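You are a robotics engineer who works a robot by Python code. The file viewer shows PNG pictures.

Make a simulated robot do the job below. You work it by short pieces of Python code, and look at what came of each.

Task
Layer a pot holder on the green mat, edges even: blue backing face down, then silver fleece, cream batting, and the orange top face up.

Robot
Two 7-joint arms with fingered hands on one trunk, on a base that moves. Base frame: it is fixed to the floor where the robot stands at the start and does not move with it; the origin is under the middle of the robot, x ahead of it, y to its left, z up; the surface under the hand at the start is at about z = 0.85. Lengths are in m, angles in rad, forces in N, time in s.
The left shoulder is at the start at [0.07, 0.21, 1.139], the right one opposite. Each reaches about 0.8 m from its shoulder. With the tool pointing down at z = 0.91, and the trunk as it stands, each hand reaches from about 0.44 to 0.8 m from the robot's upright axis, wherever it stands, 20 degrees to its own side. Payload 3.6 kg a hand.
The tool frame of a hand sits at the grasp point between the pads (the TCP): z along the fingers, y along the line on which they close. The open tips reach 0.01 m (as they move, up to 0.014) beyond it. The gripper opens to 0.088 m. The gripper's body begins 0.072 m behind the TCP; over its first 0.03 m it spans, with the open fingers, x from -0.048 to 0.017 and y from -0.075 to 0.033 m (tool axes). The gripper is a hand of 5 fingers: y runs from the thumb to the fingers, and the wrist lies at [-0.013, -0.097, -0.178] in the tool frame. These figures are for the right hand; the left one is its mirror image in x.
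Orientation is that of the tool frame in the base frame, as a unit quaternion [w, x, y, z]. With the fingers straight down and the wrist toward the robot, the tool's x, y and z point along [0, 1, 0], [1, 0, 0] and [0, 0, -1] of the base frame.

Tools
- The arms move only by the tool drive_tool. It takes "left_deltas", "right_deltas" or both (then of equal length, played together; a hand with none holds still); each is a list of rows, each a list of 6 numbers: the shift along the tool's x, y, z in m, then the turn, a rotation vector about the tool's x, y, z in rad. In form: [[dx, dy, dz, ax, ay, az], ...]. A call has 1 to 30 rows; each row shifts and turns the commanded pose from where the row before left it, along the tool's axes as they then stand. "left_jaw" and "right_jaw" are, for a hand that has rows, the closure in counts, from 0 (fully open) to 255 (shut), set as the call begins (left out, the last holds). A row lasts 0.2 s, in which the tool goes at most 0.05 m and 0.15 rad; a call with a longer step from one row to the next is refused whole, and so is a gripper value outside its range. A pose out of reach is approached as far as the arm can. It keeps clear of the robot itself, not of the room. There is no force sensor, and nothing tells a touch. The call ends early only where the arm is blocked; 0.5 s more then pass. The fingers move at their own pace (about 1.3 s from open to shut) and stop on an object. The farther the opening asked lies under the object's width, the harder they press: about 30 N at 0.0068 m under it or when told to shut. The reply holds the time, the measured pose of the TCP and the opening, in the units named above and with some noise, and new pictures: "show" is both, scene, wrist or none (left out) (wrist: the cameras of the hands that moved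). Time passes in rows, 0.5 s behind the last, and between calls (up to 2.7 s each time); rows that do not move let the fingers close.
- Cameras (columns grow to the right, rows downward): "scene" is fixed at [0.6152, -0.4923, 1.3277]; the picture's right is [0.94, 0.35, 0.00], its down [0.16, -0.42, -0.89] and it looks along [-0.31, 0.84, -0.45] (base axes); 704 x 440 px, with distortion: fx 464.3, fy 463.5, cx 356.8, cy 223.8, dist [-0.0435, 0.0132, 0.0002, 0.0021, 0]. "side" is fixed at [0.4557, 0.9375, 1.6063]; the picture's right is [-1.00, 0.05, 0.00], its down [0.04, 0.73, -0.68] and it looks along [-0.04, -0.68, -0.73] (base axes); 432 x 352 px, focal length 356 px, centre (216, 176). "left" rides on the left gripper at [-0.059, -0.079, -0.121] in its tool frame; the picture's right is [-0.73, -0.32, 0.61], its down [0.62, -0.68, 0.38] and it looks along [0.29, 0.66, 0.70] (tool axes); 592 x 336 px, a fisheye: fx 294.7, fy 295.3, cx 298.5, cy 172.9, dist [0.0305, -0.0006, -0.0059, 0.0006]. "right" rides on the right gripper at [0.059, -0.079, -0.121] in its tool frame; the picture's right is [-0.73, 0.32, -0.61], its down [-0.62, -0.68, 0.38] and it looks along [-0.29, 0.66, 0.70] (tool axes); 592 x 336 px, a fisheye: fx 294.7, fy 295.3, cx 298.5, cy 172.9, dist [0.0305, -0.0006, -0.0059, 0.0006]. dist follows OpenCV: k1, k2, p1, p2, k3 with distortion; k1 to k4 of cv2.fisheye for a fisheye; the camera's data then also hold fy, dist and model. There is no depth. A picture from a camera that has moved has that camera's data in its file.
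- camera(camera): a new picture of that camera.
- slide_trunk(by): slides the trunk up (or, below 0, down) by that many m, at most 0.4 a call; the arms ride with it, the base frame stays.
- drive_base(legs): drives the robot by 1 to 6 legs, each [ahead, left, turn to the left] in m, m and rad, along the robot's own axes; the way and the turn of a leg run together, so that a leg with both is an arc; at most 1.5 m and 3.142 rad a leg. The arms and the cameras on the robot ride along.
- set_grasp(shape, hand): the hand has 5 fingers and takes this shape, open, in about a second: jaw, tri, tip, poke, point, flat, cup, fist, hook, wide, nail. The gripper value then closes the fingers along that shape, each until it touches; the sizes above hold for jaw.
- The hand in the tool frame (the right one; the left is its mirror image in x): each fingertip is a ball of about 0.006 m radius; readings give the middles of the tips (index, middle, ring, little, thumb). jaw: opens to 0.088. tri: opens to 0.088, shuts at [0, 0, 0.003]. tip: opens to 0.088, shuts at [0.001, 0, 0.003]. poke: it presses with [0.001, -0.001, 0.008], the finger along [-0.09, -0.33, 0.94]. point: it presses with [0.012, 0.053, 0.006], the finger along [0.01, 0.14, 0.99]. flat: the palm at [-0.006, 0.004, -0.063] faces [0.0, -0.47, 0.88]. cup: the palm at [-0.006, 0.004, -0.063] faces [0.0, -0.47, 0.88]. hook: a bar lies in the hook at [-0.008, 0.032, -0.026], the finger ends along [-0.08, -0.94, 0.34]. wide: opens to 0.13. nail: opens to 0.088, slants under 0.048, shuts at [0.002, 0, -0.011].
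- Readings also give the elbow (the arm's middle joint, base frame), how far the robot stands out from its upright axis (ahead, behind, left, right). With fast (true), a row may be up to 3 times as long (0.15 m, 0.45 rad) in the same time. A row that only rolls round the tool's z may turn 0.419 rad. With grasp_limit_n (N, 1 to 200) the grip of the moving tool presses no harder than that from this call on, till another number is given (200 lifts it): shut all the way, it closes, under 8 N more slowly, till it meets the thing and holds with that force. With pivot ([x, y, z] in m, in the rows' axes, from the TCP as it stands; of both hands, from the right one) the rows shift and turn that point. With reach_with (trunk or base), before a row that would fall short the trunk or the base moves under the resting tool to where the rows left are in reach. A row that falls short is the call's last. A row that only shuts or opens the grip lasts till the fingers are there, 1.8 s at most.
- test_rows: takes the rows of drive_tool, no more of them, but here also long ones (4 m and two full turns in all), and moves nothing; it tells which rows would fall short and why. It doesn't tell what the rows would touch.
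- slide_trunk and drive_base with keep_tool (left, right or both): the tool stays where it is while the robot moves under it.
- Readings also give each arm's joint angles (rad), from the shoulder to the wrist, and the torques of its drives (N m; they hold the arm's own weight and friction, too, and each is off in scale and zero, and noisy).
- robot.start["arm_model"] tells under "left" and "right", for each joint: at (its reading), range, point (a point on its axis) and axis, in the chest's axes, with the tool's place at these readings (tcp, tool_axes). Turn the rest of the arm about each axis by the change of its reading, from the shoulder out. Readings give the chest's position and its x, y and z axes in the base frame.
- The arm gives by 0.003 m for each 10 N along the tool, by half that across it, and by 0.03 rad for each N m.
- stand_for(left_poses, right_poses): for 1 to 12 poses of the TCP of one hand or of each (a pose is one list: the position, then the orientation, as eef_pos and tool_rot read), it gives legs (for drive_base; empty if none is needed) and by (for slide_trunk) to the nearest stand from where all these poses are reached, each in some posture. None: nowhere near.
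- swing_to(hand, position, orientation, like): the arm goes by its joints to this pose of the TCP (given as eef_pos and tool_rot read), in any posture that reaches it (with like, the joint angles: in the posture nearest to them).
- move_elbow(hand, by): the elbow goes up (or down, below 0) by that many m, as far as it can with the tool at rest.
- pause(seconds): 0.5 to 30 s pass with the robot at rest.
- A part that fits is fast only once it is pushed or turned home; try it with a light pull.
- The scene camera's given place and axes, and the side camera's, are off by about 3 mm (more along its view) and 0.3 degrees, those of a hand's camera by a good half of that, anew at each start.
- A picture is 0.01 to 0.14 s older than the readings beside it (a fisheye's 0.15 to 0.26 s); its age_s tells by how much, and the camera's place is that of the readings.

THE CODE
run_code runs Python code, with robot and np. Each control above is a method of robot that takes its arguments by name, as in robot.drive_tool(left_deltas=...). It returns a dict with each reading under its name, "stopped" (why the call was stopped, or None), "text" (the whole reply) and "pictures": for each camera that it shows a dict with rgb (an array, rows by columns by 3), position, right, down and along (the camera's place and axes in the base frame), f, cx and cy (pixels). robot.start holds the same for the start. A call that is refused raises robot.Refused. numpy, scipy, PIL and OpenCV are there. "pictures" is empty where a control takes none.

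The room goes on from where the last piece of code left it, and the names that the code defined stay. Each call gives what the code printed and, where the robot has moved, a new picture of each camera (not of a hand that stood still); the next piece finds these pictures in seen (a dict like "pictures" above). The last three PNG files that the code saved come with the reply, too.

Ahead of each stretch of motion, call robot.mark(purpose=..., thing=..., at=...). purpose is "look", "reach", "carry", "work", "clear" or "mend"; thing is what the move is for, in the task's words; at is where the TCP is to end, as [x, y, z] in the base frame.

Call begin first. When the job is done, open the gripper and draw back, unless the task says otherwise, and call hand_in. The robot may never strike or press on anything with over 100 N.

Request:
begin()

```text
The code runs in /workdir/runs/start0.
clock: 0.0
left_eef_pos: [0.4306, 0.3728, 1.0963]
left_tool_rot: [0.0, 0.707, 0.707, -0.001]
left_opening: 0.0879
left_shape: jaw
left_fingertips: [[-0.0047, 0.0484, 0.0016], [0.0081, 0.0497, 0.0029], [0.0235, 0.0508, 0.0], [0.0361, 0.0492, -0.0159], [-0.0003, -0.0503, 0.0011]]
left_joint angles: [-0.051, 1.597, 0.524, 2.128, 1.494, -1.414, 0.578]
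left_joint torques: [3.25, 13.44, 6.72, -0.74, -0.22, 0.3, 0.11]
left_elbow: [0.095, 0.5152, 1.162]
right_eef_pos: [0.5811, -0.0086, 1.1406]
right_tool_rot: [0.0, 0.707, 0.708, -0.001]
right_opening: 0.088
right_shape: jaw
right_fingertips: [[0.0046, 0.0491, 0.0027], [-0.009, 0.0503, 0.0028], [-0.0231, 0.0498, 0.0004], [-0.0362, 0.0475, -0.0166], [-0.0002, -0.0492, 0.0013]]
right_joint angles: [2.047, 0.304, -1.662, 1.452, 1.424, -1.412, 1.168]
right_joint torques: [17.06, 0.54, 6.52, -1.94, -0.4, 0.14, 0.09]
right_elbow: [0.3401, -0.2748, 1.2753]
trunk travel left (down, up): [-0.675, 0.265]
robot x, y, heading: [0.0003, 0.0027, -0.001]
stands out: [0.644, 0.267, 0.583, 0.338]
chest position: [0.0017, 0.0021, 1.1391]
chest axes: [[1.0, 0.0, -0.0025], [0.0, 1.0, -0.0014], [0.0025, 0.0014, 1.0]]
at 0 s; pictures: scene, right, left, side
```

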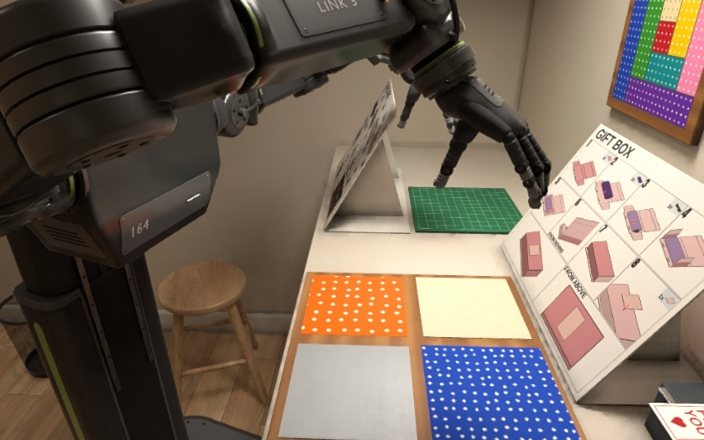

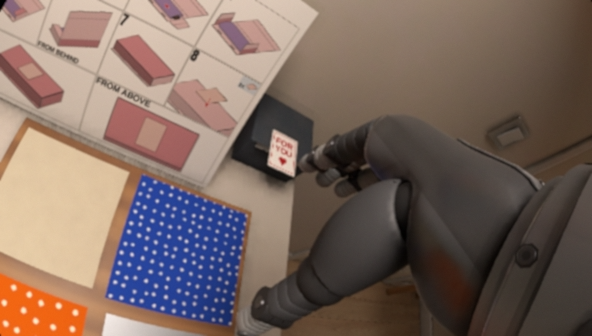

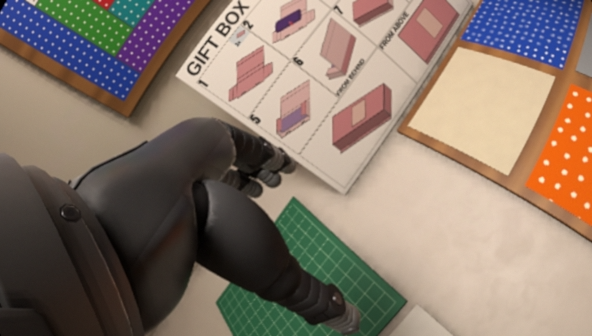

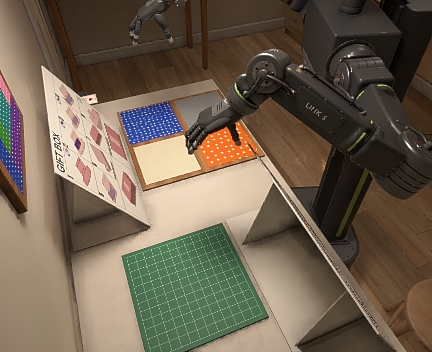

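```python
import numpy as np, cv2, json
from PIL import Image
S=robot.start
print(S.keys())
for k,v in S.items():
    if k not in('pictures','text'): print(k, v)
for k,p in S['pictures'].items():
    print(k,{a:(b if a!='rgb' else b.shape) for a,b in p.items()})
def save(p,name,sc=2,crop=None):
    im=p['rgb'] if isinstance(p,dict) else p
    if crop: im=im[crop[1]:crop[3],crop[0]:crop[2]]
    im=cv2.resize(im,None,fx=sc,fy=sc,interpolation=cv2.INTER_CUBIC)
    Image.fromarray(im).save(name)
save(S['pictures']['scene'],'scene.png',2)
save(S['pictures']['side'],'side.png',3)
save(S['pictures']['right'],'right.png',2)
```

```text
dict_keys(['stopped', 'text', 'clock', 'left_eef_pos', 'left_tool_rot', 'left_opening', 'left_shape', 'left_fingertips', 'left_joint angles', 'left_joint torques', 'left_elbow', 'right_eef_pos', 'right_tool_rot', 'right_opening', 'right_shape', 'right_fingertips', 'right_joint angles', 'right_joint torques', 'right_elbow', 'trunk travel left (down, up)', 'robot x, y, heading', 'stands out', 'chest position', 'chest axes', 'pictures', 'arm_model'])
stopped None
clock 0.0
left_eef_pos [0.4306, 0.3728, 1.0963]
left_tool_rot [0.0, 0.707, 0.707, -0.001]
left_opening 0.0879
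left_shape jaw
left_fingertips [[-0.0047, 0.0484, 0.0016], [0.0081, 0.0497, 0.0029], [0.0235, 0.0508, 0.0], [0.0361, 0.0492, -0.0159], [-0.0003, -0.0503, 0.0011]]
left_joint angles [-0.051, 1.597, 0.524, 2.128, 1.494, -1.414, 0.578]
left_joint torques [3.25, 13.44, 6.72, -0.74, -0.22, 0.3, 0.11]
left_elbow [0.095, 0.5152, 1.162]
right_eef_pos [0.5811, -0.0086, 1.1406]
right_tool_rot [0.0, 0.707, 0.708, -0.001]
right_opening 0.088
right_shape jaw
right_fingertips [[0.0046, 0.0491, 0.0027], [-0.009, 0.0503, 0.0028], [-0.0231, 0.0498, 0.0004], [-0.0362, 0.0475, -0.0166], [-0.0002, -0.0492, 0.0013]]
right_joint angles [2.047, 0.304, -1.662, 1.452, 1.424, -1.412, 1.168]
right_joint torques [17.06, 0.54, 6.52, -1.94, -0.4, 0.14, 0.09]
right_elbow [0.3401, -0.2748, 1.2753]
trunk travel left (down, up) [-0.675, 0.265]
robot x, y, heading [0.0003, 0.0027, -0.001]
stands out [0.644, 0.267, 0.583, 0.338]
chest position [0.0017, 0.0021, 1.1391]
chest axes [[1.0, 0.0, -0.0025], [0.0, 1.0, -0.0014], [0.0025, 0.0014, 1.0]]
arm_model {'left': {'at': [-0.05009, 1.59698, 0.5243, 2.12721, 1.4947, -1.41407, 0.57735], 'range': [[-1.15192, 2.96706], [-0.40143, 2.56563], [-2.56563, 2.56563], [0.03491, 2.51327], [-2.86234, 2.86234], [-1.41372, 1.41372], [-3.00197, 3.00197]], 'point': [[0.0672, 0.1408, 0.0005], [0.0672, 0.2087, 0.0006], [0.0673, 0.3007, 0.0031], [0.0934, 0.515, 0.0224], [0.1774, 0.4892, 0.0651], [0.3266, 0.3823, 0.1393], [0.3599, 0.3825, 0.0955]], 'axis': [[0.0, -1.0, -0.0014], [0.9989, 0.0001, -0.0476], [-0.0012, -0.9996, -0.0274], [0.4589, 0.0238, -0.8882], [-0.7538, 0.5396, -0.375], [-0.4341, -0.8373, -0.3323], [-0.6049, -0.0025, 0.7963]], 'slides': [False, False, False, False, False, False, False], 'tcp': [0.4242, 0.3703, -0.0382], 'tool_axes': [[-0.0006, 1.0, 0.0026], [1.0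, 0.0006, 0.0038], [0.0038, 0.0026, -1.0]]}, 'right': {'at': [2.04814, 0.30456, -1.66173, 1.45229, 1.42489, -1.4118, 1.1671], 'range': [[-1.15192, 2.96706], [-0.40143, 2.56563], [-2.56563, 2.56563], [0.03491, 2.51327], [-2.86234, 2.86234], [-1.41372, 1.41372], [-3.00197, 3.00197]], 'point': [[0.0672, -0.1439, 0.0001], [0.0672, -0.2119, 0.0], [0.1451, -0.2395, 0.0405], [0.3357, -0.2764, 0.1367], [0.3969, -0.2037, 0.1595], [0.477, -0.024, 0.1813], [0.5103, -0.0239, 0.1375]], 'axis': [[0.0, -1.0, -0.0014], [0.4616, 0.0012, -0.8871], [0.8463, -0.3004, 0.4399], [-0.4355, 0.0854, 0.8961], [0.4047, 0.9078, 0.1102], [0.7322, -0.3939, 0.5556], [0.605, 0.0014, -0.7963]], 'slides': [False, False, False, False, False, False, False], 'tcp': [0.5746, -0.0111, 0.0039], 'tool_axes': [[0.0001, 1.0, 0.0018], [1.0, -0.0001, 0.0039], [0.0039, 0.0018, -1.0]]}}
scene {'position': array([ 0.6152, -0.4923,  1.3277]), 'right': array([0.9364, 0.3511, 0.    ]), 'down': array([ 0.1571, -0.4191, -0.8942]), 'along': array([-0.3139,  0.8373, -0.4476]), 'f': 464.3, 'cx': 356.8, 'cy': 223.8, 'fy': 463.5, 'dist': array([-0.0435,  0.0132,  0.0002,  0.0021,  0.    ]), 'model': 'radial', 'age_s': 0.089, 'rgb': (440, 704, 3)}
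right {'position': array([0.5025, 0.0498, 1.2591]), 'right': array([ 0.3239, -0.7249,  0.6079]), 'down': array([-0.6816, -0.6244, -0.3814]), 'along': array([ 0.6561, -0.2908, -0.6964]), 'f': 294.7, 'cx': 298.5, 'cy': 172.9, 'fy': 295.3, 'dist': array([ 0.0305, -0.0006, -0.0059,  0.0006]), 'model': 'fisheye', 'age_s': 0.201, 'rgb': (336, 592, 3)}
left {'position': array([0.3511, 0.3156, 1.2179]), 'right': array([-0.3233, -0.7265, -0.6064]), 'down': array([-0.6821,  0.623 , -0.3828]), 'along': array([ 0.6559,  0.2898, -0.6969]), 'f': 294.7, 'cx': 298.5, 'cy': 172.9, 'fy': 295.3, 'dist': array([ 0.0305, -0.0006, -0.0059,  0.0006]), 'model': 'fisheye', 'age_s': 0.222, 'rgb': (336, 592, 3)}
side {'position': array([0.4557, 0.9375, 1.6063]), 'right': array([-0.9985,  0.0546,  0.    ]), 'down': array([ 0.0401,  0.7332, -0.6788]), 'along': array([-0.037 , -0.6778, -0.7343]), 'f': 356.0, 'cx': 216.0, 'cy': 176.0, 'age_s': 0.085, 'rgb': (352, 432, 3)}
at 0 s; pictures: scene.png, side.png, right.png
```

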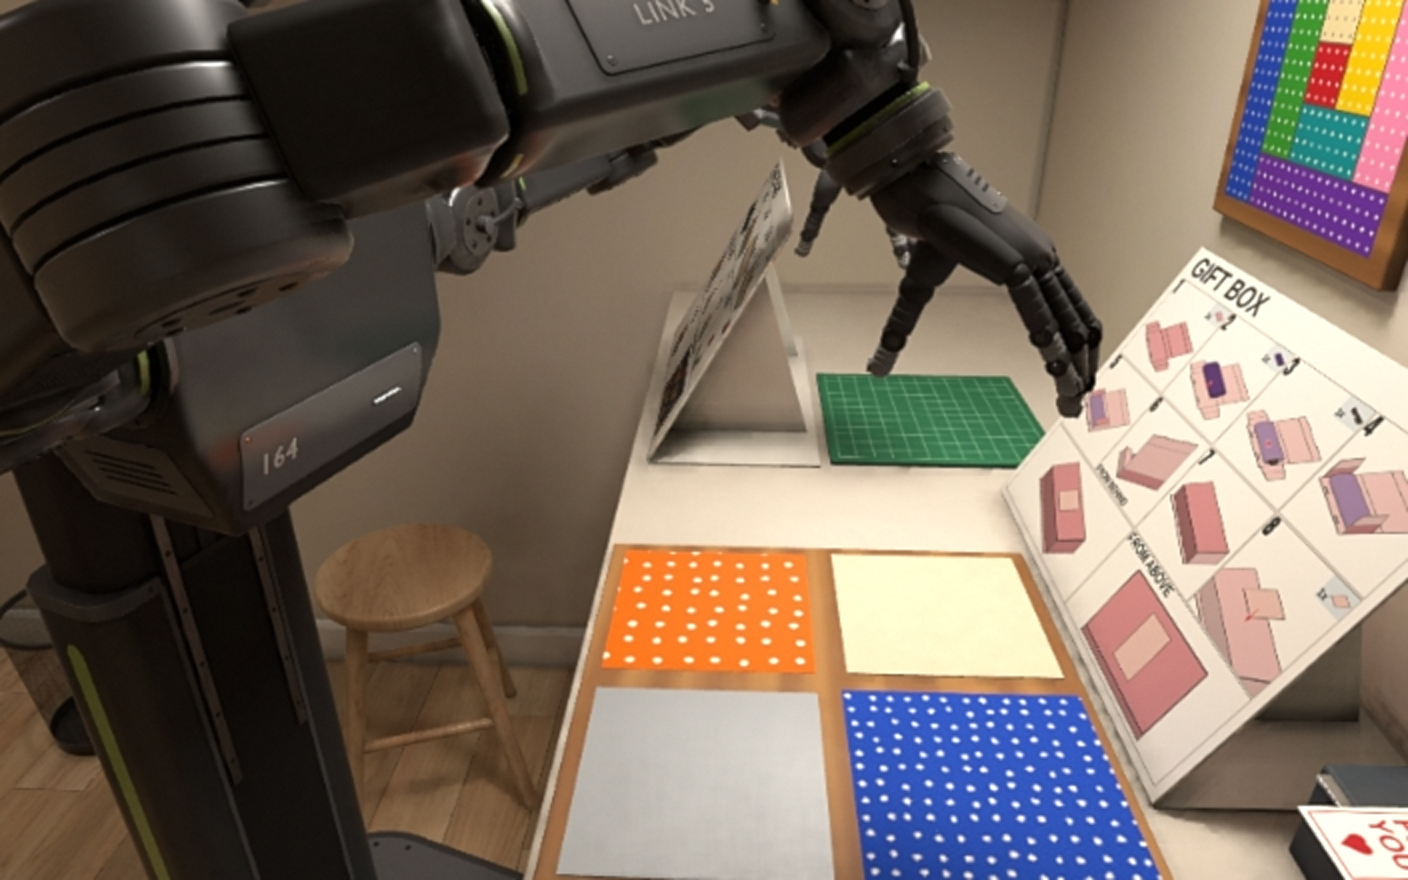

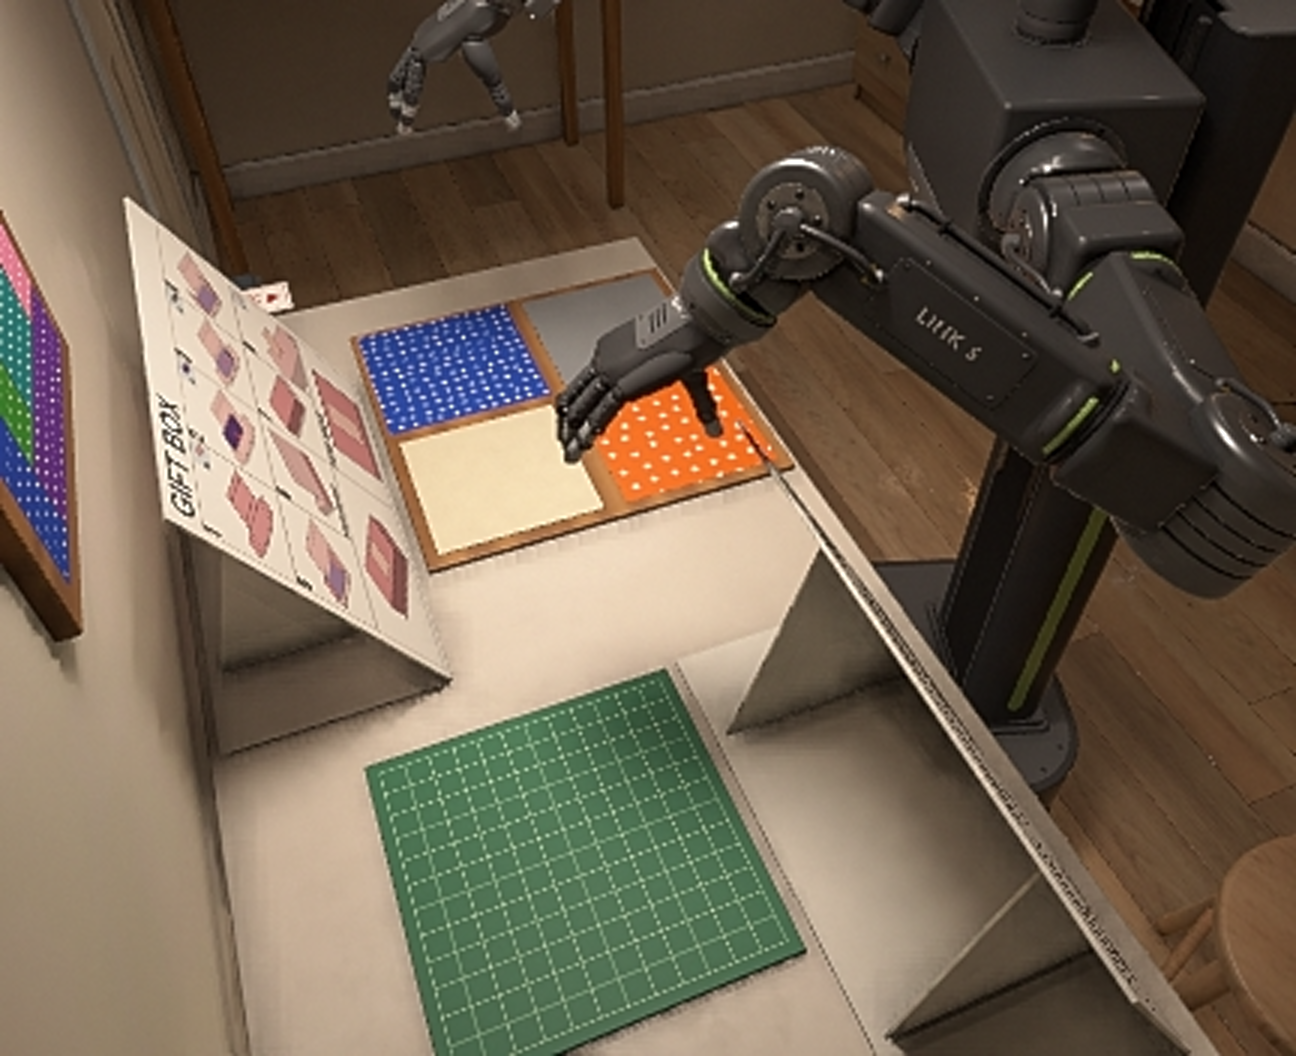

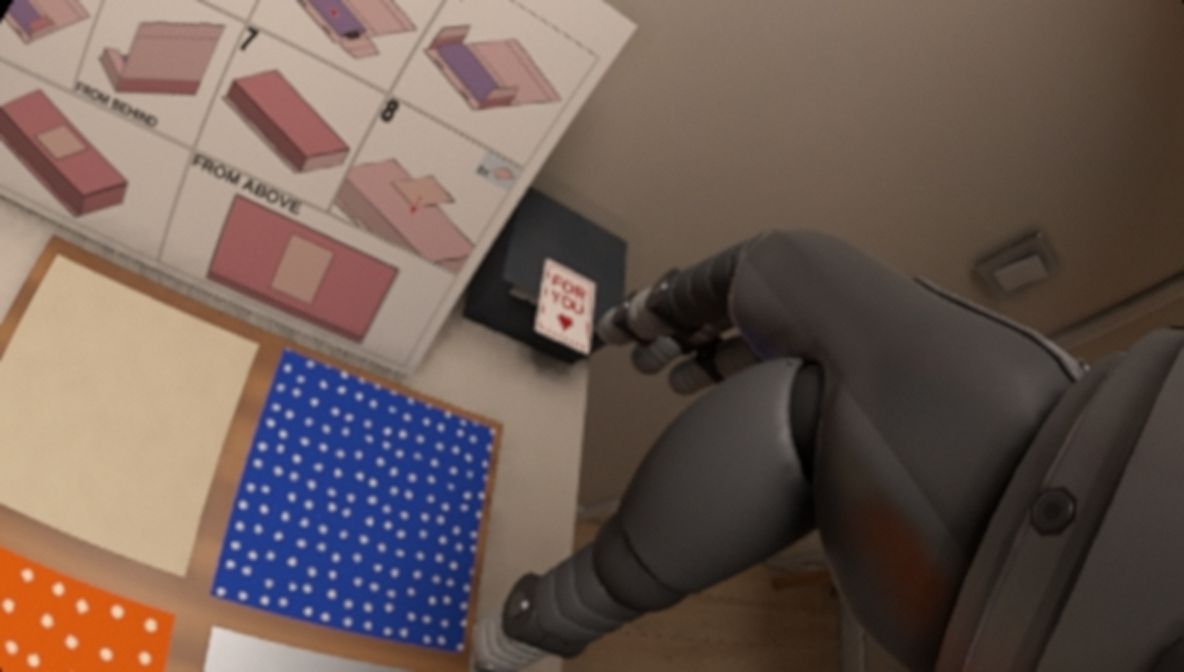

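```python
from scipy.spatial.transform import Rotation as Rot
def Kof(p): return np.array([[p['f'],0,p['cx']],[0,p.get('fy',p['f']),p['cy']],[0,0,1.]])
def Rof(p): return np.stack([p['right'],p['down'],p['along']],1)
def ray(p,uv):
    uv=np.array(uv,float).reshape(-1,1,2); K=Kof(p)
    m=p.get('model')
    if m=='fisheye': n=cv2.fisheye.undistortPoints(uv,K,np.array(p['dist']))
    elif m=='radial': n=cv2.undistortPoints(uv,K,np.array(p['dist']))
    else: n=cv2.undistortPoints(uv,K,None)
    n=n.reshape(-1,2); d=np.c_[n,np.ones(len(n))]@Rof(p).T
    return d/np.linalg.norm(d,axis=1,keepdims=True)
def onz(p,uv,z):
    d=ray(p,uv); o=np.array(p['position']); t=(z-o[2])/d[:,2]
    return o+d*t[:,None]
def proj(p,X):
    X=np.array(X,float).reshape(-1,3); c=(X-np.array(p['position']))@Rof(p); K=Kof(p); m=p.get('model')
    if m=='fisheye':
        r=np.hypot(c[:,0],c[:,1]); th=np.arctan2(r,c[:,2]); k=p['dist']
        td=th*(1+k[0]*th**2+k[1]*th**4+k[2]*th**6+k[3]*th**8)
        s=td/np.maximum(r,1e-9)
        return np.c_[K[0,0]*c[:,0]*s+K[0,2],K[1,1]*c[:,1]*s+K[1,2]]
    D=np.array(p['dist']) if m=='radial' else np.zeros(5)
    return cv2.projectPoints(c,np.zeros(3),np.zeros(3),K,D)[0].reshape(-1,2)
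def tri(obs):
    A=np.zeros((3,3));b=np.zeros(3);L=[]
    for p,uv in obs:
        d=ray(p,uv)[0];o=np.array(p['position']);M=np.eye(3)-np.outer(d,d);A+=M;b+=M@o;L.append((M,o))
    X=np.linalg.solve(A,b)
    return X,[round(float(np.linalg.norm(M@(X-o))),4) for M,o in L]
P=S['pictures']; sc=P['scene']; sd=P['side']; rc=P['right']; lc=P['left']
np.set_printoptions(precision=4,suppress=True,linewidth=150)
def s2(u,v,k): return ((u+.5)/k-.5,(v+.5)/k-.5)
print('cream far-left', tri([(sc,s2(1011,557,2)),(sd,s2(440,555,3)),(rc,s2(57,254,2))]))
print('cream far-right', tri([(sc,s2(1063,677,2)),(sd,s2(397,444,3)),(rc,s2(258,346,2))]))
print('cream near-left', tri([(sc,s2(830,553,2)),(sd,s2(604,508,3))]))
print('blue far-left', tri([(sc,s2(1080,697,2)),(sd,s2(387,433,3)),(rc,s2(285,348,2))]))
print('blue near-left', tri([(sc,s2(842,690,2)),(sd,s2(553,394,3)),(rc,s2(211,595,2))]))
print('blue far-right', tri([(sd,s2(357,338,3)),(rc,s2(496,428,2))]))
print('blue near-right', tri([(sd,s2(505,303,3)),(rc,s2(465,652,2))]))
print('mat near-right', tri([(sc,s2(831,463,2)),(sd,s2(667,669,3))]))
print('mat near-left', tri([(sc,s2(817,373,2)),(sd,s2(805,950,3))]))
print('board far-left', tri([(sc,s2(1021,553,2)),(sd,s2(432,570,3)),(rc,s2(54,238,2))]))
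print('board near-left', tri([(sc,s2(615,545,2)),(sd,s2(793,464,3))]))
print('gift top-left', tri([(sc,s2(1203,247,2)),(sd,s2(165,519,3))]))
print('gift bot-left', tri([(sc,s2(1003,490,2)),(sd,s2(451,680,3))]))
print('gift top-right', tri([(rc,s2(636,27,2)),(sd,s2(126,199,3))]))
print('gift bot-right', tri([(rc,s2(410,372,2)),(sc,s2(1152,802,2))]))
print('stand2 top-right', tri([(sc,s2(793,213,2)),(sd,s2(742,425,3))]))
print('stand2 top-left', tri([(sc,s2(781,160,2)),(sd,s2(1135,1000,3))]))
save(lc,'left.png',2)
```

```text
cream far-left (array([0.6165, 0.2703, 0.8591]), [0.0028, 0.0022, 0.0007])
cream far-right (array([0.6698, 0.1143, 0.8581]), [0.0008, 0.0008, 0.0016])
cream near-left (array([0.4612, 0.2186, 0.8597]), [0.0011, 0.0011])
blue far-left (array([0.6823, 0.0974, 0.8576]), [0.0013, 0.0013, 0.002])
blue near-left (array([0.5136, 0.0422, 0.8576]), [0.0027, 0.0028, 0.0006])
blue far-right (array([ 0.7358, -0.0671,  0.8598]), [0.0014, 0.0014])
blue near-right (array([ 0.57  , -0.1256,  0.8593]), [0.0015, 0.0015])
mat near-right (array([0.4138, 0.4068, 0.8531]), [0.0025, 0.0025])
mat near-left (array([0.3327, 0.6528, 0.8561]), [0.0021, 0.0021])
board far-left (array([0.624 , 0.2848, 0.8555]), [0.0036, 0.0029, 0.0008])
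board near-left (array([0.2685, 0.1652, 0.8572]), [0.0009, 0.0009])
gift top-left (array([0.7399, 0.4555, 1.1129]), [0.0025, 0.0025])
gift bot-left (array([0.598 , 0.4078, 0.8536]), [0.0029, 0.0029])
gift top-right (array([0.8703, 0.0599, 1.1134]), [0.0014, 0.0014])
gift bot-right (array([0.7322, 0.0136, 0.8525]), [0.0013, 0.0013])
stand2 top-right (array([0.3636, 0.4018, 1.1255]), [0.0001, 0.0001])
stand2 top-left (array([0.2333, 0.7813, 1.1131]), [0.0034, 0.0034])
at 0 s; pictures: left.png
```

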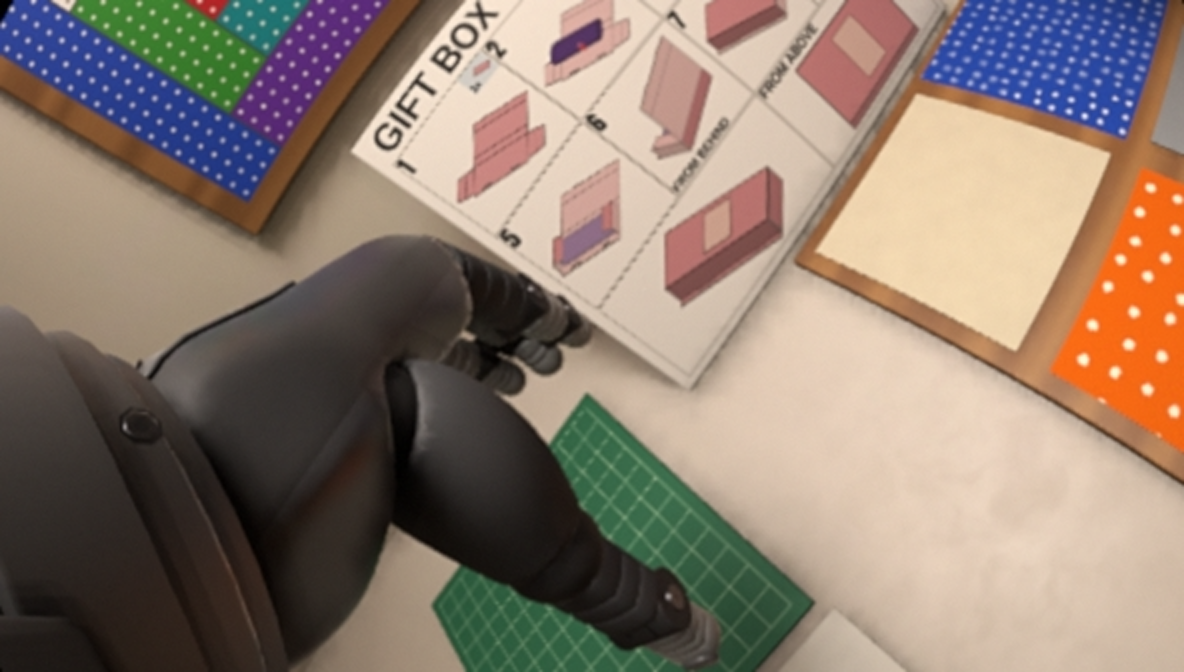

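```python
TH=np.radians(18.7)
U=np.array([np.cos(TH),np.sin(TH),0]);V=np.array([-np.sin(TH),np.cos(TH),0]);Z=np.array([0,0,1.])
def T2B(u,v,z): return u*U+v*V+z*Z
def B2T(X):
    X=np.array(X); return np.stack([X@U,X@V,X[...,2]],-1)
def ortho(p,z,ur=(0.25,0.95),vr=(-0.45,0.75),res=0.001,grid=0.05):
    us=np.arange(ur[1],ur[0],-res);vs=np.arange(vr[1],vr[0],-res)
    vv,uu=np.meshgrid(vs,us)
    X=uu[...,None]*U+vv[...,None]*V+z*Z
    px=proj(p,X.reshape(-1,3)).reshape(*uu.shape,2).astype(np.float32)
    im=cv2.remap(p['rgb'],px[...,0],px[...,1],cv2.INTER_CUBIC)
    c=(X-np.array(p['position']))@np.array(p['along']); im[c<0.02]=0
    if grid:
        im=im.copy()
        for u in np.arange(np.ceil(ur[0]/grid)*grid,ur[1],grid):
            r=int(round((ur[1]-u)/res)); cv2.line(im,(0,r),(12,r),(255,0,0),1); cv2.putText(im,'%.2f'%u,(14,r+4),0,0.4,(255,0,0),1)
        for v in np.arange(np.ceil(vr[0]/grid)*grid,vr[1],grid):
            c=int(round((vr[1]-v)/res)); cv2.line(im,(c,0),(c,12),(255,0,0),1); cv2.putText(im,'%.2f'%v,(c-14,24),0,0.4,(255,0,0),1)
    return im
Image.fromarray(ortho(sc,0.858)).save('o1.png')
Image.fromarray(ortho(sd,0.856)).save('o2.png')
Image.fromarray(ortho(lc,0.857)).save('o3.png')
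for n,X in dict(giftTL=[0.7399, 0.4555, 1.1129],giftBL=[0.598 , 0.4078, 0.8536],giftTR=[0.8703, 0.0599, 1.1134],giftBR=[0.7322, 0.0136, 0.8525],s2TR=[0.3636, 0.4018, 1.1255],s2TL=[0.2333, 0.7813, 1.1131],matNR=[0.4138, 0.4068, 0.8531],matNL=[0.3327, 0.6528, 0.8561]).items(): print(n,B2T(X))
```

```text
giftTL [0.8469 0.1942 1.1129]
giftBL [0.6972 0.1945 0.8536]
giftTR [ 0.8436 -0.2223  1.1134]
giftBR [ 0.6979 -0.2219  0.8525]
s2TR [0.4732 0.264  1.1255]
s2TL [0.4715 0.6653 1.1131]
matNR [0.5224 0.2527 0.8531]
matNL [0.5244 0.5117 0.8561]
at 0 s; pictures: o1.png, o2.png, o3.png
```

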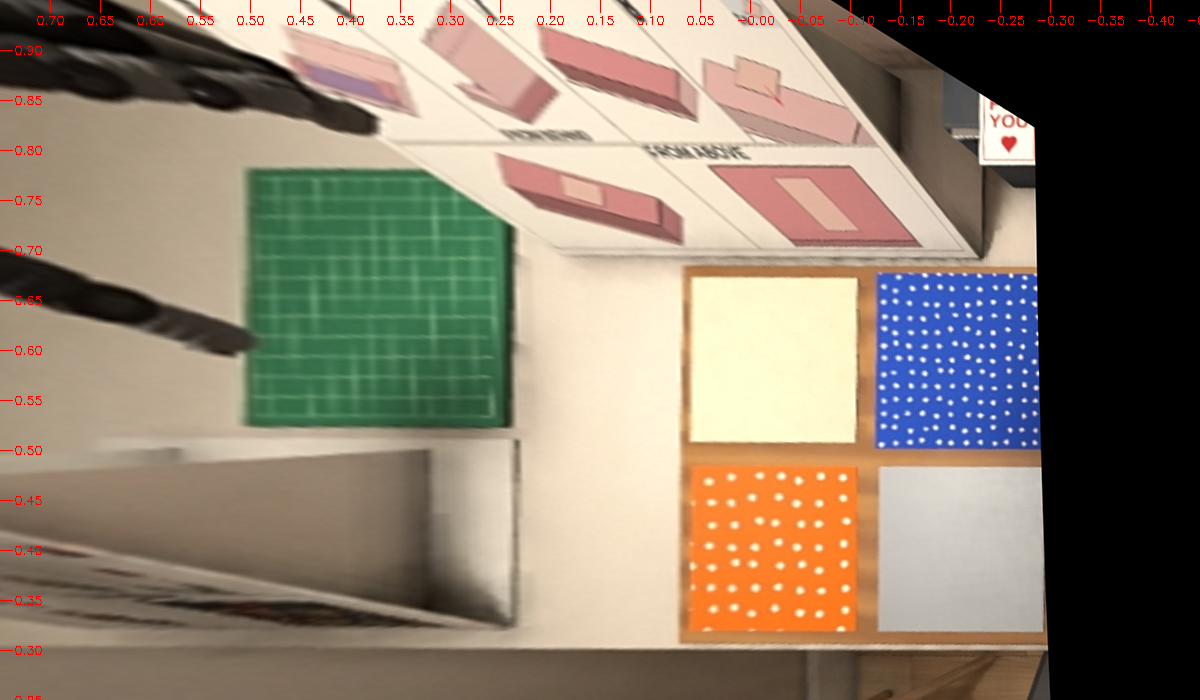

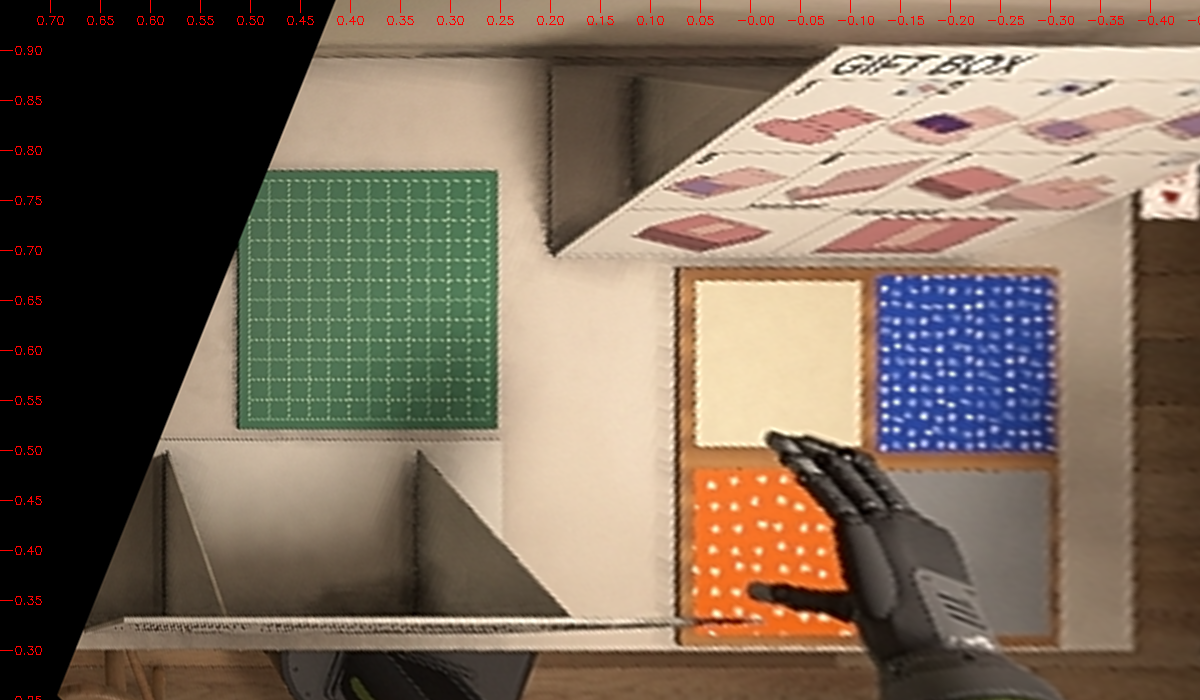

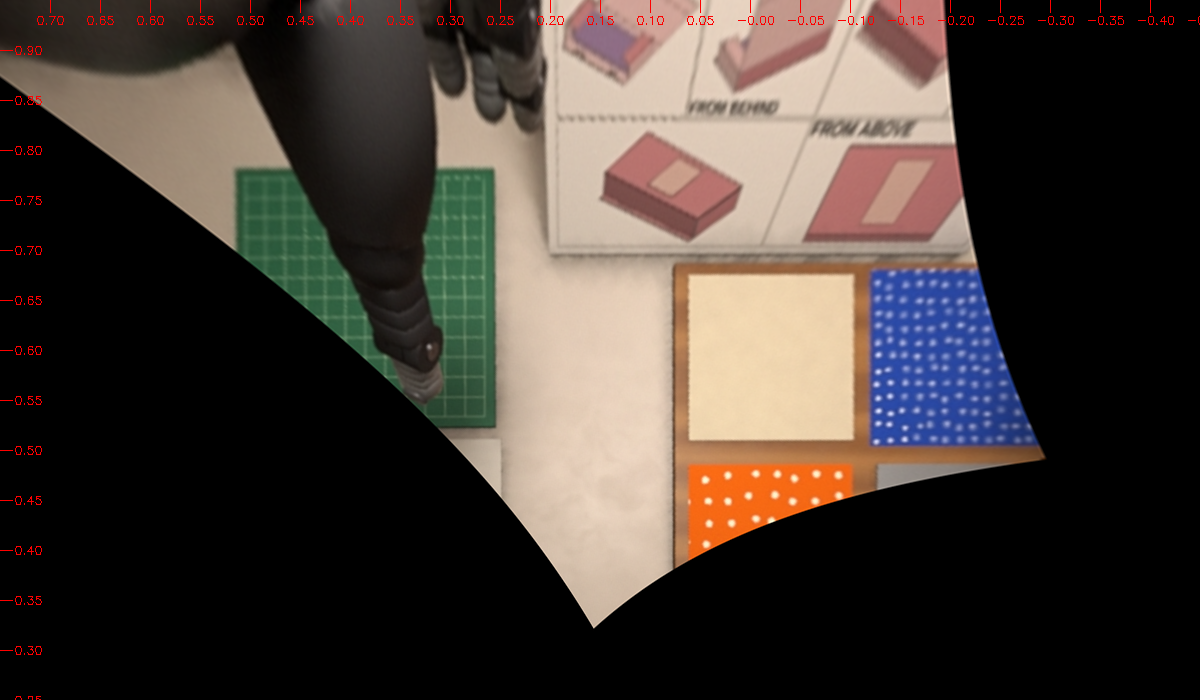

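```python
import time
from scipy.optimize import least_squares
AM=S['arm_model']
def rodr(a,t):
    a=a/np.linalg.norm(a);K=np.array([[0,-a[2],a[1]],[a[2],0,-a[0]],[-a[1],a[0],0]])
    return np.eye(3)+np.sin(t)*K+(1-np.cos(t))*K@K
def fk(h,q):
    m=AM[h];R=np.eye(3);t=np.zeros(3);pts=[]
    for i in range(7):
        p=np.array(m['point'][i]);a=np.array(m['axis'][i])
        pts.append(R@p+t)
        Ri=rodr(a,q[i]-m['at'][i]); t=R@(p-Ri@p)+t; R=R@Ri
    return R@np.array(m['tcp'])+t, R@np.array(m['tool_axes']).T, np.array(pts)
def Rz(a): return rodr(np.array([0,0,1.]),a)
# stand: (u,v,heading rel. table, chest z) -> all in table frame
def fkT(h,q,st):
    p,R,pts=fk(h,q);Rb=Rz(st[2]);o=np.array([st[0],st[1],st[3]])
    return Rb@p+o,Rb@R,pts@Rb.T+o
def toolR(yaw,tilt=0,lean=0):
    # table frame; yaw: direction of tool y from +u ; tilt>0: fingers point toward tool y side
    y=np.array([np.cos(yaw),np.sin(yaw),0]);z=np.array([0,0,-1.]);x=np.cross(y,z)
    R=np.stack([x,y,z],1)
    return R@rodr(np.array([1.,0,0]),-tilt)@rodr(np.array([0,1.,0]),lean)
def ik(h,p,R,st,q0,elz=None,w=0.01):
    rg=np.array(AM[h]['range']);q0=np.clip(q0,rg[:,0]+1e-3,rg[:,1]-1e-3)
    def f(q):
        pp,RR,pts=fkT(h,q,st)
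        r=[(pp-p)*10,Rot.from_matrix(RR@R.T).as_rotvec()*2,w*(q-q0)]
        if elz is not None: r.append([(pts[3][2]-elz)*0.5])
        return np.concatenate(r)
    s=least_squares(f,q0,bounds=(rg[:,0],rg[:,1]),max_nfev=60)
    pp,RR,pts=fkT(h,s.x,st)
    return s.x,np.linalg.norm(pp-p),np.linalg.norm(Rot.from_matrix(RR@R.T).as_rotvec()),pts
def rect(a,b,c,n=25):
    a,b,c=map(np.array,(a,b,c));s=np.linspace(0,1,n)
    return (a+(b-a)*s[:,None,None]+(c-a)*s[None,:,None]).reshape(-1,3)
OB={'gift':rect((0.697,-0.222,0.85),(0.697,0.195,0.85),(0.846,-0.222,1.115),40),
    'st2':np.r_[rect((0.325,0.25,0.85),(0.325,0.667,0.85),(0.473,0.25,1.118),40),rect((0.5,0.33,0.85),(0.45,0.33,1.07),(0.42,0.33,0.85),10)]}
def segd(a,b,Pp):
    d=b-a;t=np.clip((Pp-a)@d/(d@d),0,1);return np.linalg.norm(Pp-a-t[:,None]*d,axis=1).min()
def clear(h,q,st):
    p,R,pts=fkT(h,q,st);sx=1 if h=='right' else -1
    cam=p+R@np.array([0.059*sx,-0.079,-0.121])
    caps=[(pts[1],pts[3],0.06),(pts[3],pts[4],0.07),(pts[4],pts[5],0.06),(pts[5],p+R@np.array([-0.013*sx,-0.03,-0.09]),0.05),(cam,cam+1e-4,0.03),(p+R@np.array([-0.013*sx,0,-0.07]),p+R@np.array([-0.013*sx,0,-0.02]),0.035)]
    return {k:round(min(segd(a,b,Pp)-r for a,b,r in caps),3) for k,Pp in OB.items()}
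qR0=np.array(S['right_joint angles']);qL0=np.array(S['left_joint angles'])
st0=(0,0,-TH,1.139)
print(fkT('right',qR0,st0)[0],B2T(S['right_eef_pos']),clear('right',qR0,st0))
print(fkT('left',qL0,st0)[0],B2T(S['left_eef_pos']),clear('left',qL0,st0))
key={'blueL':(0.59,-0.145,0.868),'silvR':(0.40,-0.275,0.868),'creamR':(0.59,-0.09,0.868),'orangeR':(0.40,-0.09,0.868),'orangeUp':(0.40,-0.05,1.08),'matHi':(0.65,0.47,1.05),'matMid':(0.65,0.40,0.95),'matEnd':(0.65,0.31,0.868),'matLeftLow':(0.65,0.47,0.868)}
for st in [(0.05,0.2,0,1.25),(0.05,0.15,0.3,1.25),(0.08,0.15,0.4,1.25),(0.08,0.2,0.4,1.30)]:
    print(st)
    for k,p in key.items():
        q,e,er,pts=ik('right',np.array(p),toolR(np.pi/2),st,qR0)
        print('  ',k,round(e,3),round(er,3),q.round(2),pts[3].round(2),clear('right',q,st))
```

```text
[ 0.5409 -0.1947  1.1423] [ 0.5477 -0.1945  1.1406] {'gift': np.float64(0.258), 'st2': np.float64(0.362)}
[0.5204 0.2147 1.1004] [0.5274 0.2151 1.0963] {'gift': np.float64(0.25), 'st2': np.float64(0.021)}
(0.05, 0.2, 0, 1.25)
   blueL 0.0 0.0 [ 1.02  0.78 -1.2   0.79  1.98 -1.36 -1.76] [ 0.33 -0.21  1.14] {'gift': np.float64(0.066), 'st2': np.float64(0.381)}
   silvR 0.0 0.0 [ 1.19  1.42 -1.84  1.32  2.4  -1.15 -2.08] [ 0.18 -0.31  1.22] {'gift': np.float64(0.256), 'st2': np.float64(0.398)}
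   creamR 0.0 0.0 [ 1.01  0.78 -1.24  0.98  1.96 -1.25 -1.6 ] [ 0.32 -0.21  1.13] {'gift': np.float64(0.066), 'st2': np.float64(0.36)}
   orangeR 0.0 0.0 [ 1.2   1.36 -1.84  1.88  2.05 -0.76 -1.46] [ 0.2  -0.31  1.21] {'gift': np.float64(0.252), 'st2': np.float64(0.307)}
   orangeUp 0.0 0.0 [ 1.78  1.48 -1.77  2.19  2.11 -1.17 -0.97] [ 0.17 -0.31  1.26] {'gift': np.float64(0.335), 'st2': np.float64(0.268)}
   matHi 0.039 0.173 [ 1.5  -0.4  -1.57  0.43  1.99 -0.9  -0.88] [0.39 0.13 1.23] {'gift': np.float64(0.233), 'st2': np.float64(0.05)}
   matMid 0.022 0.1 [ 1.33 -0.4  -1.55  0.24  1.99 -0.94 -1.14] [0.38 0.13 1.19] {'gift': np.float64(0.159), 'st2': np.float64(0.014)}
   matEnd 0.013 0.058 [ 1.2  -0.28 -1.58  0.2   2.08 -0.96 -1.37] [0.39 0.1  1.15] {'gift': np.float64(0.077), 'st2': np.float64(0.061)}
   matLeftLow 0.063 0.227 [ 1.16 -0.4  -1.57  0.37  1.84 -0.64 -1.06] [0.37 0.13 1.14] {'gift': np.float64(0.178), 'st2': np.float64(-0.022)}
(0.05, 0.15, 0.3, 1.25)
   blueL 0.0 0.0 [ 1.01  1.3  -1.53  1.27  2.34 -1.   -1.72] [ 0.35 -0.28  1.19] {'gift': np.float64(0.066), 'st2': np.float64(0.369)}
   silvR 0.0 0.0 [ 2.16  2.17 -2.41  1.59  1.88 -1.38 -1.83] [ 0.14 -0.32  1.14] {'gift': np.float64(0.256), 'st2': np.float64(0.369)}
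   creamR 0.0 0.0 [ 1.01  1.26 -1.51  1.39  2.23 -0.92 -1.54] [ 0.36 -0.27  1.19] {'gift': np.float64(0.066), 'st2': np.float64(0.36)}
   orangeR 0.0 0.0 [ 1.85  1.81 -2.56  2.1   1.86 -0.68 -1.33] [ 0.22 -0.33  1.21] {'gift': np.float64(0.252), 'st2': np.float64(0.307)}
   orangeUp 0.0 0.0 [ 2.07  1.94 -1.93  2.43  1.98 -1.3  -0.76] [ 0.2  -0.34  1.2 ] {'gift': np.float64(0.335), 'st2': np.float64(0.268)}
   matHi 0.017 0.08 [ 1.5  -0.31 -1.41  0.2   1.87 -1.02 -0.9 ] [0.41 0.17 1.24] {'gift': np.float64(0.225), 'st2': np.float64(0.05)}
   matMid 0.001 0.005 [ 1.33 -0.2  -1.32  0.21  1.79 -1.02 -1.07] [0.43 0.14 1.19] {'gift': np.float64(0.139), 'st2': np.float64(0.025)}
   matEnd 0.0 0.0 [ 1.13  0.18 -1.35  0.71  1.73 -0.9  -0.99] [0.45 0.03 1.13] {'gift': np.float64(0.066), 'st2': np.float64(0.111)}
   matLeftLow 0.04 0.151 [ 1.21 -0.29 -1.6   0.2   2.   -0.69 -1.08] [0.4  0.16 1.15] {'gift': np.float64(0.167), 'st2': np.float64(-0.02)}
(0.08, 0.15, 0.4, 1.25)
   blueL 0.0 0.0 [ 1.36  1.52 -2.05  1.46  2.5  -0.86 -1.82] [ 0.38 -0.29  1.23] {'gift': np.float64(0.066), 'st2': np.float64(0.329)}
   silvR 0.0 0.0 [ 2.    2.38 -2.24  1.65  1.86 -1.41 -1.9 ] [ 0.15 -0.3   1.15] {'gift': np.float64(0.256), 'st2': np.float64(0.329)}
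   creamR 0.0 0.0 [ 1.27  1.48 -1.93  1.59  2.38 -0.76 -1.63] [ 0.39 -0.28  1.22] {'gift': np.float64(0.066), 'st2': np.float64(0.329)}
   orangeR 0.0 0.0 [ 1.77  2.12 -2.47  2.2   1.73 -0.78 -1.36] [ 0.2  -0.32  1.2 ] {'gift': np.float64(0.252), 'st2': np.float64(0.307)}
   orangeUp 0.007 0.032 [ 1.99  2.21 -1.79  2.51  2.03 -1.41 -0.82] [ 0.19 -0.32  1.18] {'gift': np.float64(0.33), 'st2': np.float64(0.271)}
   matHi 0.0 0.0 [ 1.47 -0.04 -1.37  0.6   1.7  -1.06 -0.63] [0.49 0.14 1.22] {'gift': np.float64(0.212), 'st2': np.float64(0.07)}
   matMid 0.0 0.0 [ 1.29  0.24 -1.46  0.96  1.66 -0.89 -0.59] [0.51 0.06 1.17] {'gift': np.float64(0.137), 'st2': np.float64(0.09)}
   matEnd 0.0 0.0 [ 1.13  0.47 -1.48  1.13  1.67 -0.76 -0.71] [ 0.51 -0.02  1.13] {'gift': np.float64(0.066), 'st2': np.float64(0.126)}
   matLeftLow 0.013 0.052 [ 1.21 -0.22 -1.56  0.2   1.99 -0.77 -1.05] [0.44 0.18 1.15] {'gift': np.float64(0.158), 'st2': np.float64(-0.022)}
(0.08, 0.2, 0.4, 1.3)
   blueL 0.0 0.0 [ 0.9   1.42 -1.74  1.17  2.7  -0.94 -2.1 ] [ 0.39 -0.22  1.25] {'gift': np.float64(0.066), 'st2': np.float64(0.318)}
   silvR 0.0 0.001 [ 1.55  1.9  -2.57  1.3   2.67 -1.04 -2.48] [ 0.26 -0.27  1.28] {'gift': np.float64(0.256), 'st2': np.float64(0.318)}
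   creamR 0.0 0.0 [ 0.93  1.41 -1.72  1.34  2.58 -0.81 -1.94] [ 0.4  -0.22  1.25] {'gift': np.float64(0.066), 'st2': np.float64(0.318)}
   orangeR 0.0 0.0 [ 1.65  1.97 -2.57  1.95  2.1  -0.62 -1.78] [ 0.24 -0.27  1.27] {'gift': np.float64(0.252), 'st2': np.float64(0.307)}
   orangeUp 0.0 0.0 [ 1.92  2.38 -1.89  2.43  1.92 -1.41 -1.09] [ 0.14 -0.26  1.22] {'gift': np.float64(0.335), 'st2': np.float64(0.268)}
   matHi 0.0 0.0 [ 1.37  0.19 -1.43  0.93  1.67 -0.96 -0.54] [0.51 0.12 1.24] {'gift': np.float64(0.208), 'st2': np.float64(0.096)}
   matMid 0.0 0.0 [ 1.2   0.37 -1.48  1.07  1.66 -0.81 -0.64] [0.51 0.06 1.19] {'gift': np.float64(0.138), 'st2': np.float64(0.091)}
   matEnd 0.0 0.0 [ 1.01  0.54 -1.44  1.12  1.71 -0.72 -0.87] [ 0.49 -0.    1.16] {'gift': np.float64(0.066), 'st2': np.float64(0.125)}
   matLeftLow 0.006 0.025 [ 1.11 -0.14 -1.5   0.2   1.99 -0.76 -1.18] [0.44 0.2  1.17] {'gift': np.float64(0.159), 'st2': np.float64(-0.03)}
at 0 s; pictures: none, as the robot has not moved
```

```python
def avg(cam,n=6):
    ps=[]
    for i in range(n):
        r=robot.camera(camera=cam); ps.append(r['pictures'][cam])
    p=dict(ps[-1]); p['rgb']=np.clip(np.mean([q['rgb'].astype(float) for q in ps],0)+.5,0,255).astype(np.uint8)
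    for k in('position','right','down','along'): p[k]=np.mean([q[k] for q in ps],0)
    return p
scA=avg('scene');sdA=avg('side');rcA=avg('right')
for z in (0.45,0.55,0.62): print('stool',z,B2T(onz(scA,[(202,287),(158,291),(246,283)],z)).round(2).tolist(),B2T(onz(sdA,[(407,305),(432,279),(432,351)],z)).round(2).tolist())
print('stool feet',B2T(onz(scA,[(266,401),(255,348)],0.0)).round(2))
for z in(0.15,0.25): print('base',z,onz(scA,[(185,417),(200,417),(260,437)],z).round(2).tolist(),onz(sdA,[(292,188),(315,187),(358,240),(357,255),(348,263)],z).round(2).tolist())
def gam(im,g=0.6): return (255*(im/255.)**g).astype(np.uint8)
save(gam(scA['rgb']),'a.png',3,(0,230,352,440))
save(scA,'b.png',4,(380,260,620,440))
save(gam(sdA['rgb']),'c.png',3)
```

```text
stool 0.45 [[-0.13, 0.6, 0.45], [-0.27, 0.57, 0.45], [0.01, 0.63, 0.45]] [[-0.04, 0.53, 0.45], [-0.18, 0.48, 0.45], [-0.01, 0.67, 0.45]]
stool 0.55 [[-0.07, 0.46, 0.55], [-0.19, 0.43, 0.55], [0.06, 0.48, 0.55]] [[0.03, 0.54, 0.55], [-0.1, 0.51, 0.55], [0.06, 0.67, 0.55]]
stool 0.62 [[-0.03, 0.36, 0.62], [-0.14, 0.33, 0.62], [0.09, 0.38, 0.62]] [[0.08, 0.56, 0.62], [-0.05, 0.52, 0.62], [0.1, 0.68, 0.62]]
stool feet [[ 0.05  0.53  0.  ]
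 [-0.05  0.81  0.  ]]
base 0.15 [[-0.24, 0.26, 0.15], [-0.2, 0.28, 0.15], [0.02, 0.28, 0.15]] [[-0.02, -0.3, 0.15], [-0.15, -0.3, 0.15], [-0.27, 0.05, 0.15], [-0.24, 0.13, 0.15], [-0.19, 0.16, 0.15]]
base 0.25 [[-0.17, 0.2, 0.25], [-0.13, 0.21, 0.25], [0.07, 0.22, 0.25]] [[0.01, -0.21, 0.25], [-0.11, -0.21, 0.25], [-0.22, 0.11, 0.25], [-0.19, 0.18, 0.25], [-0.14, 0.22, 0.25]]
at 0 s; pictures: a.png, b.png, c.png
```

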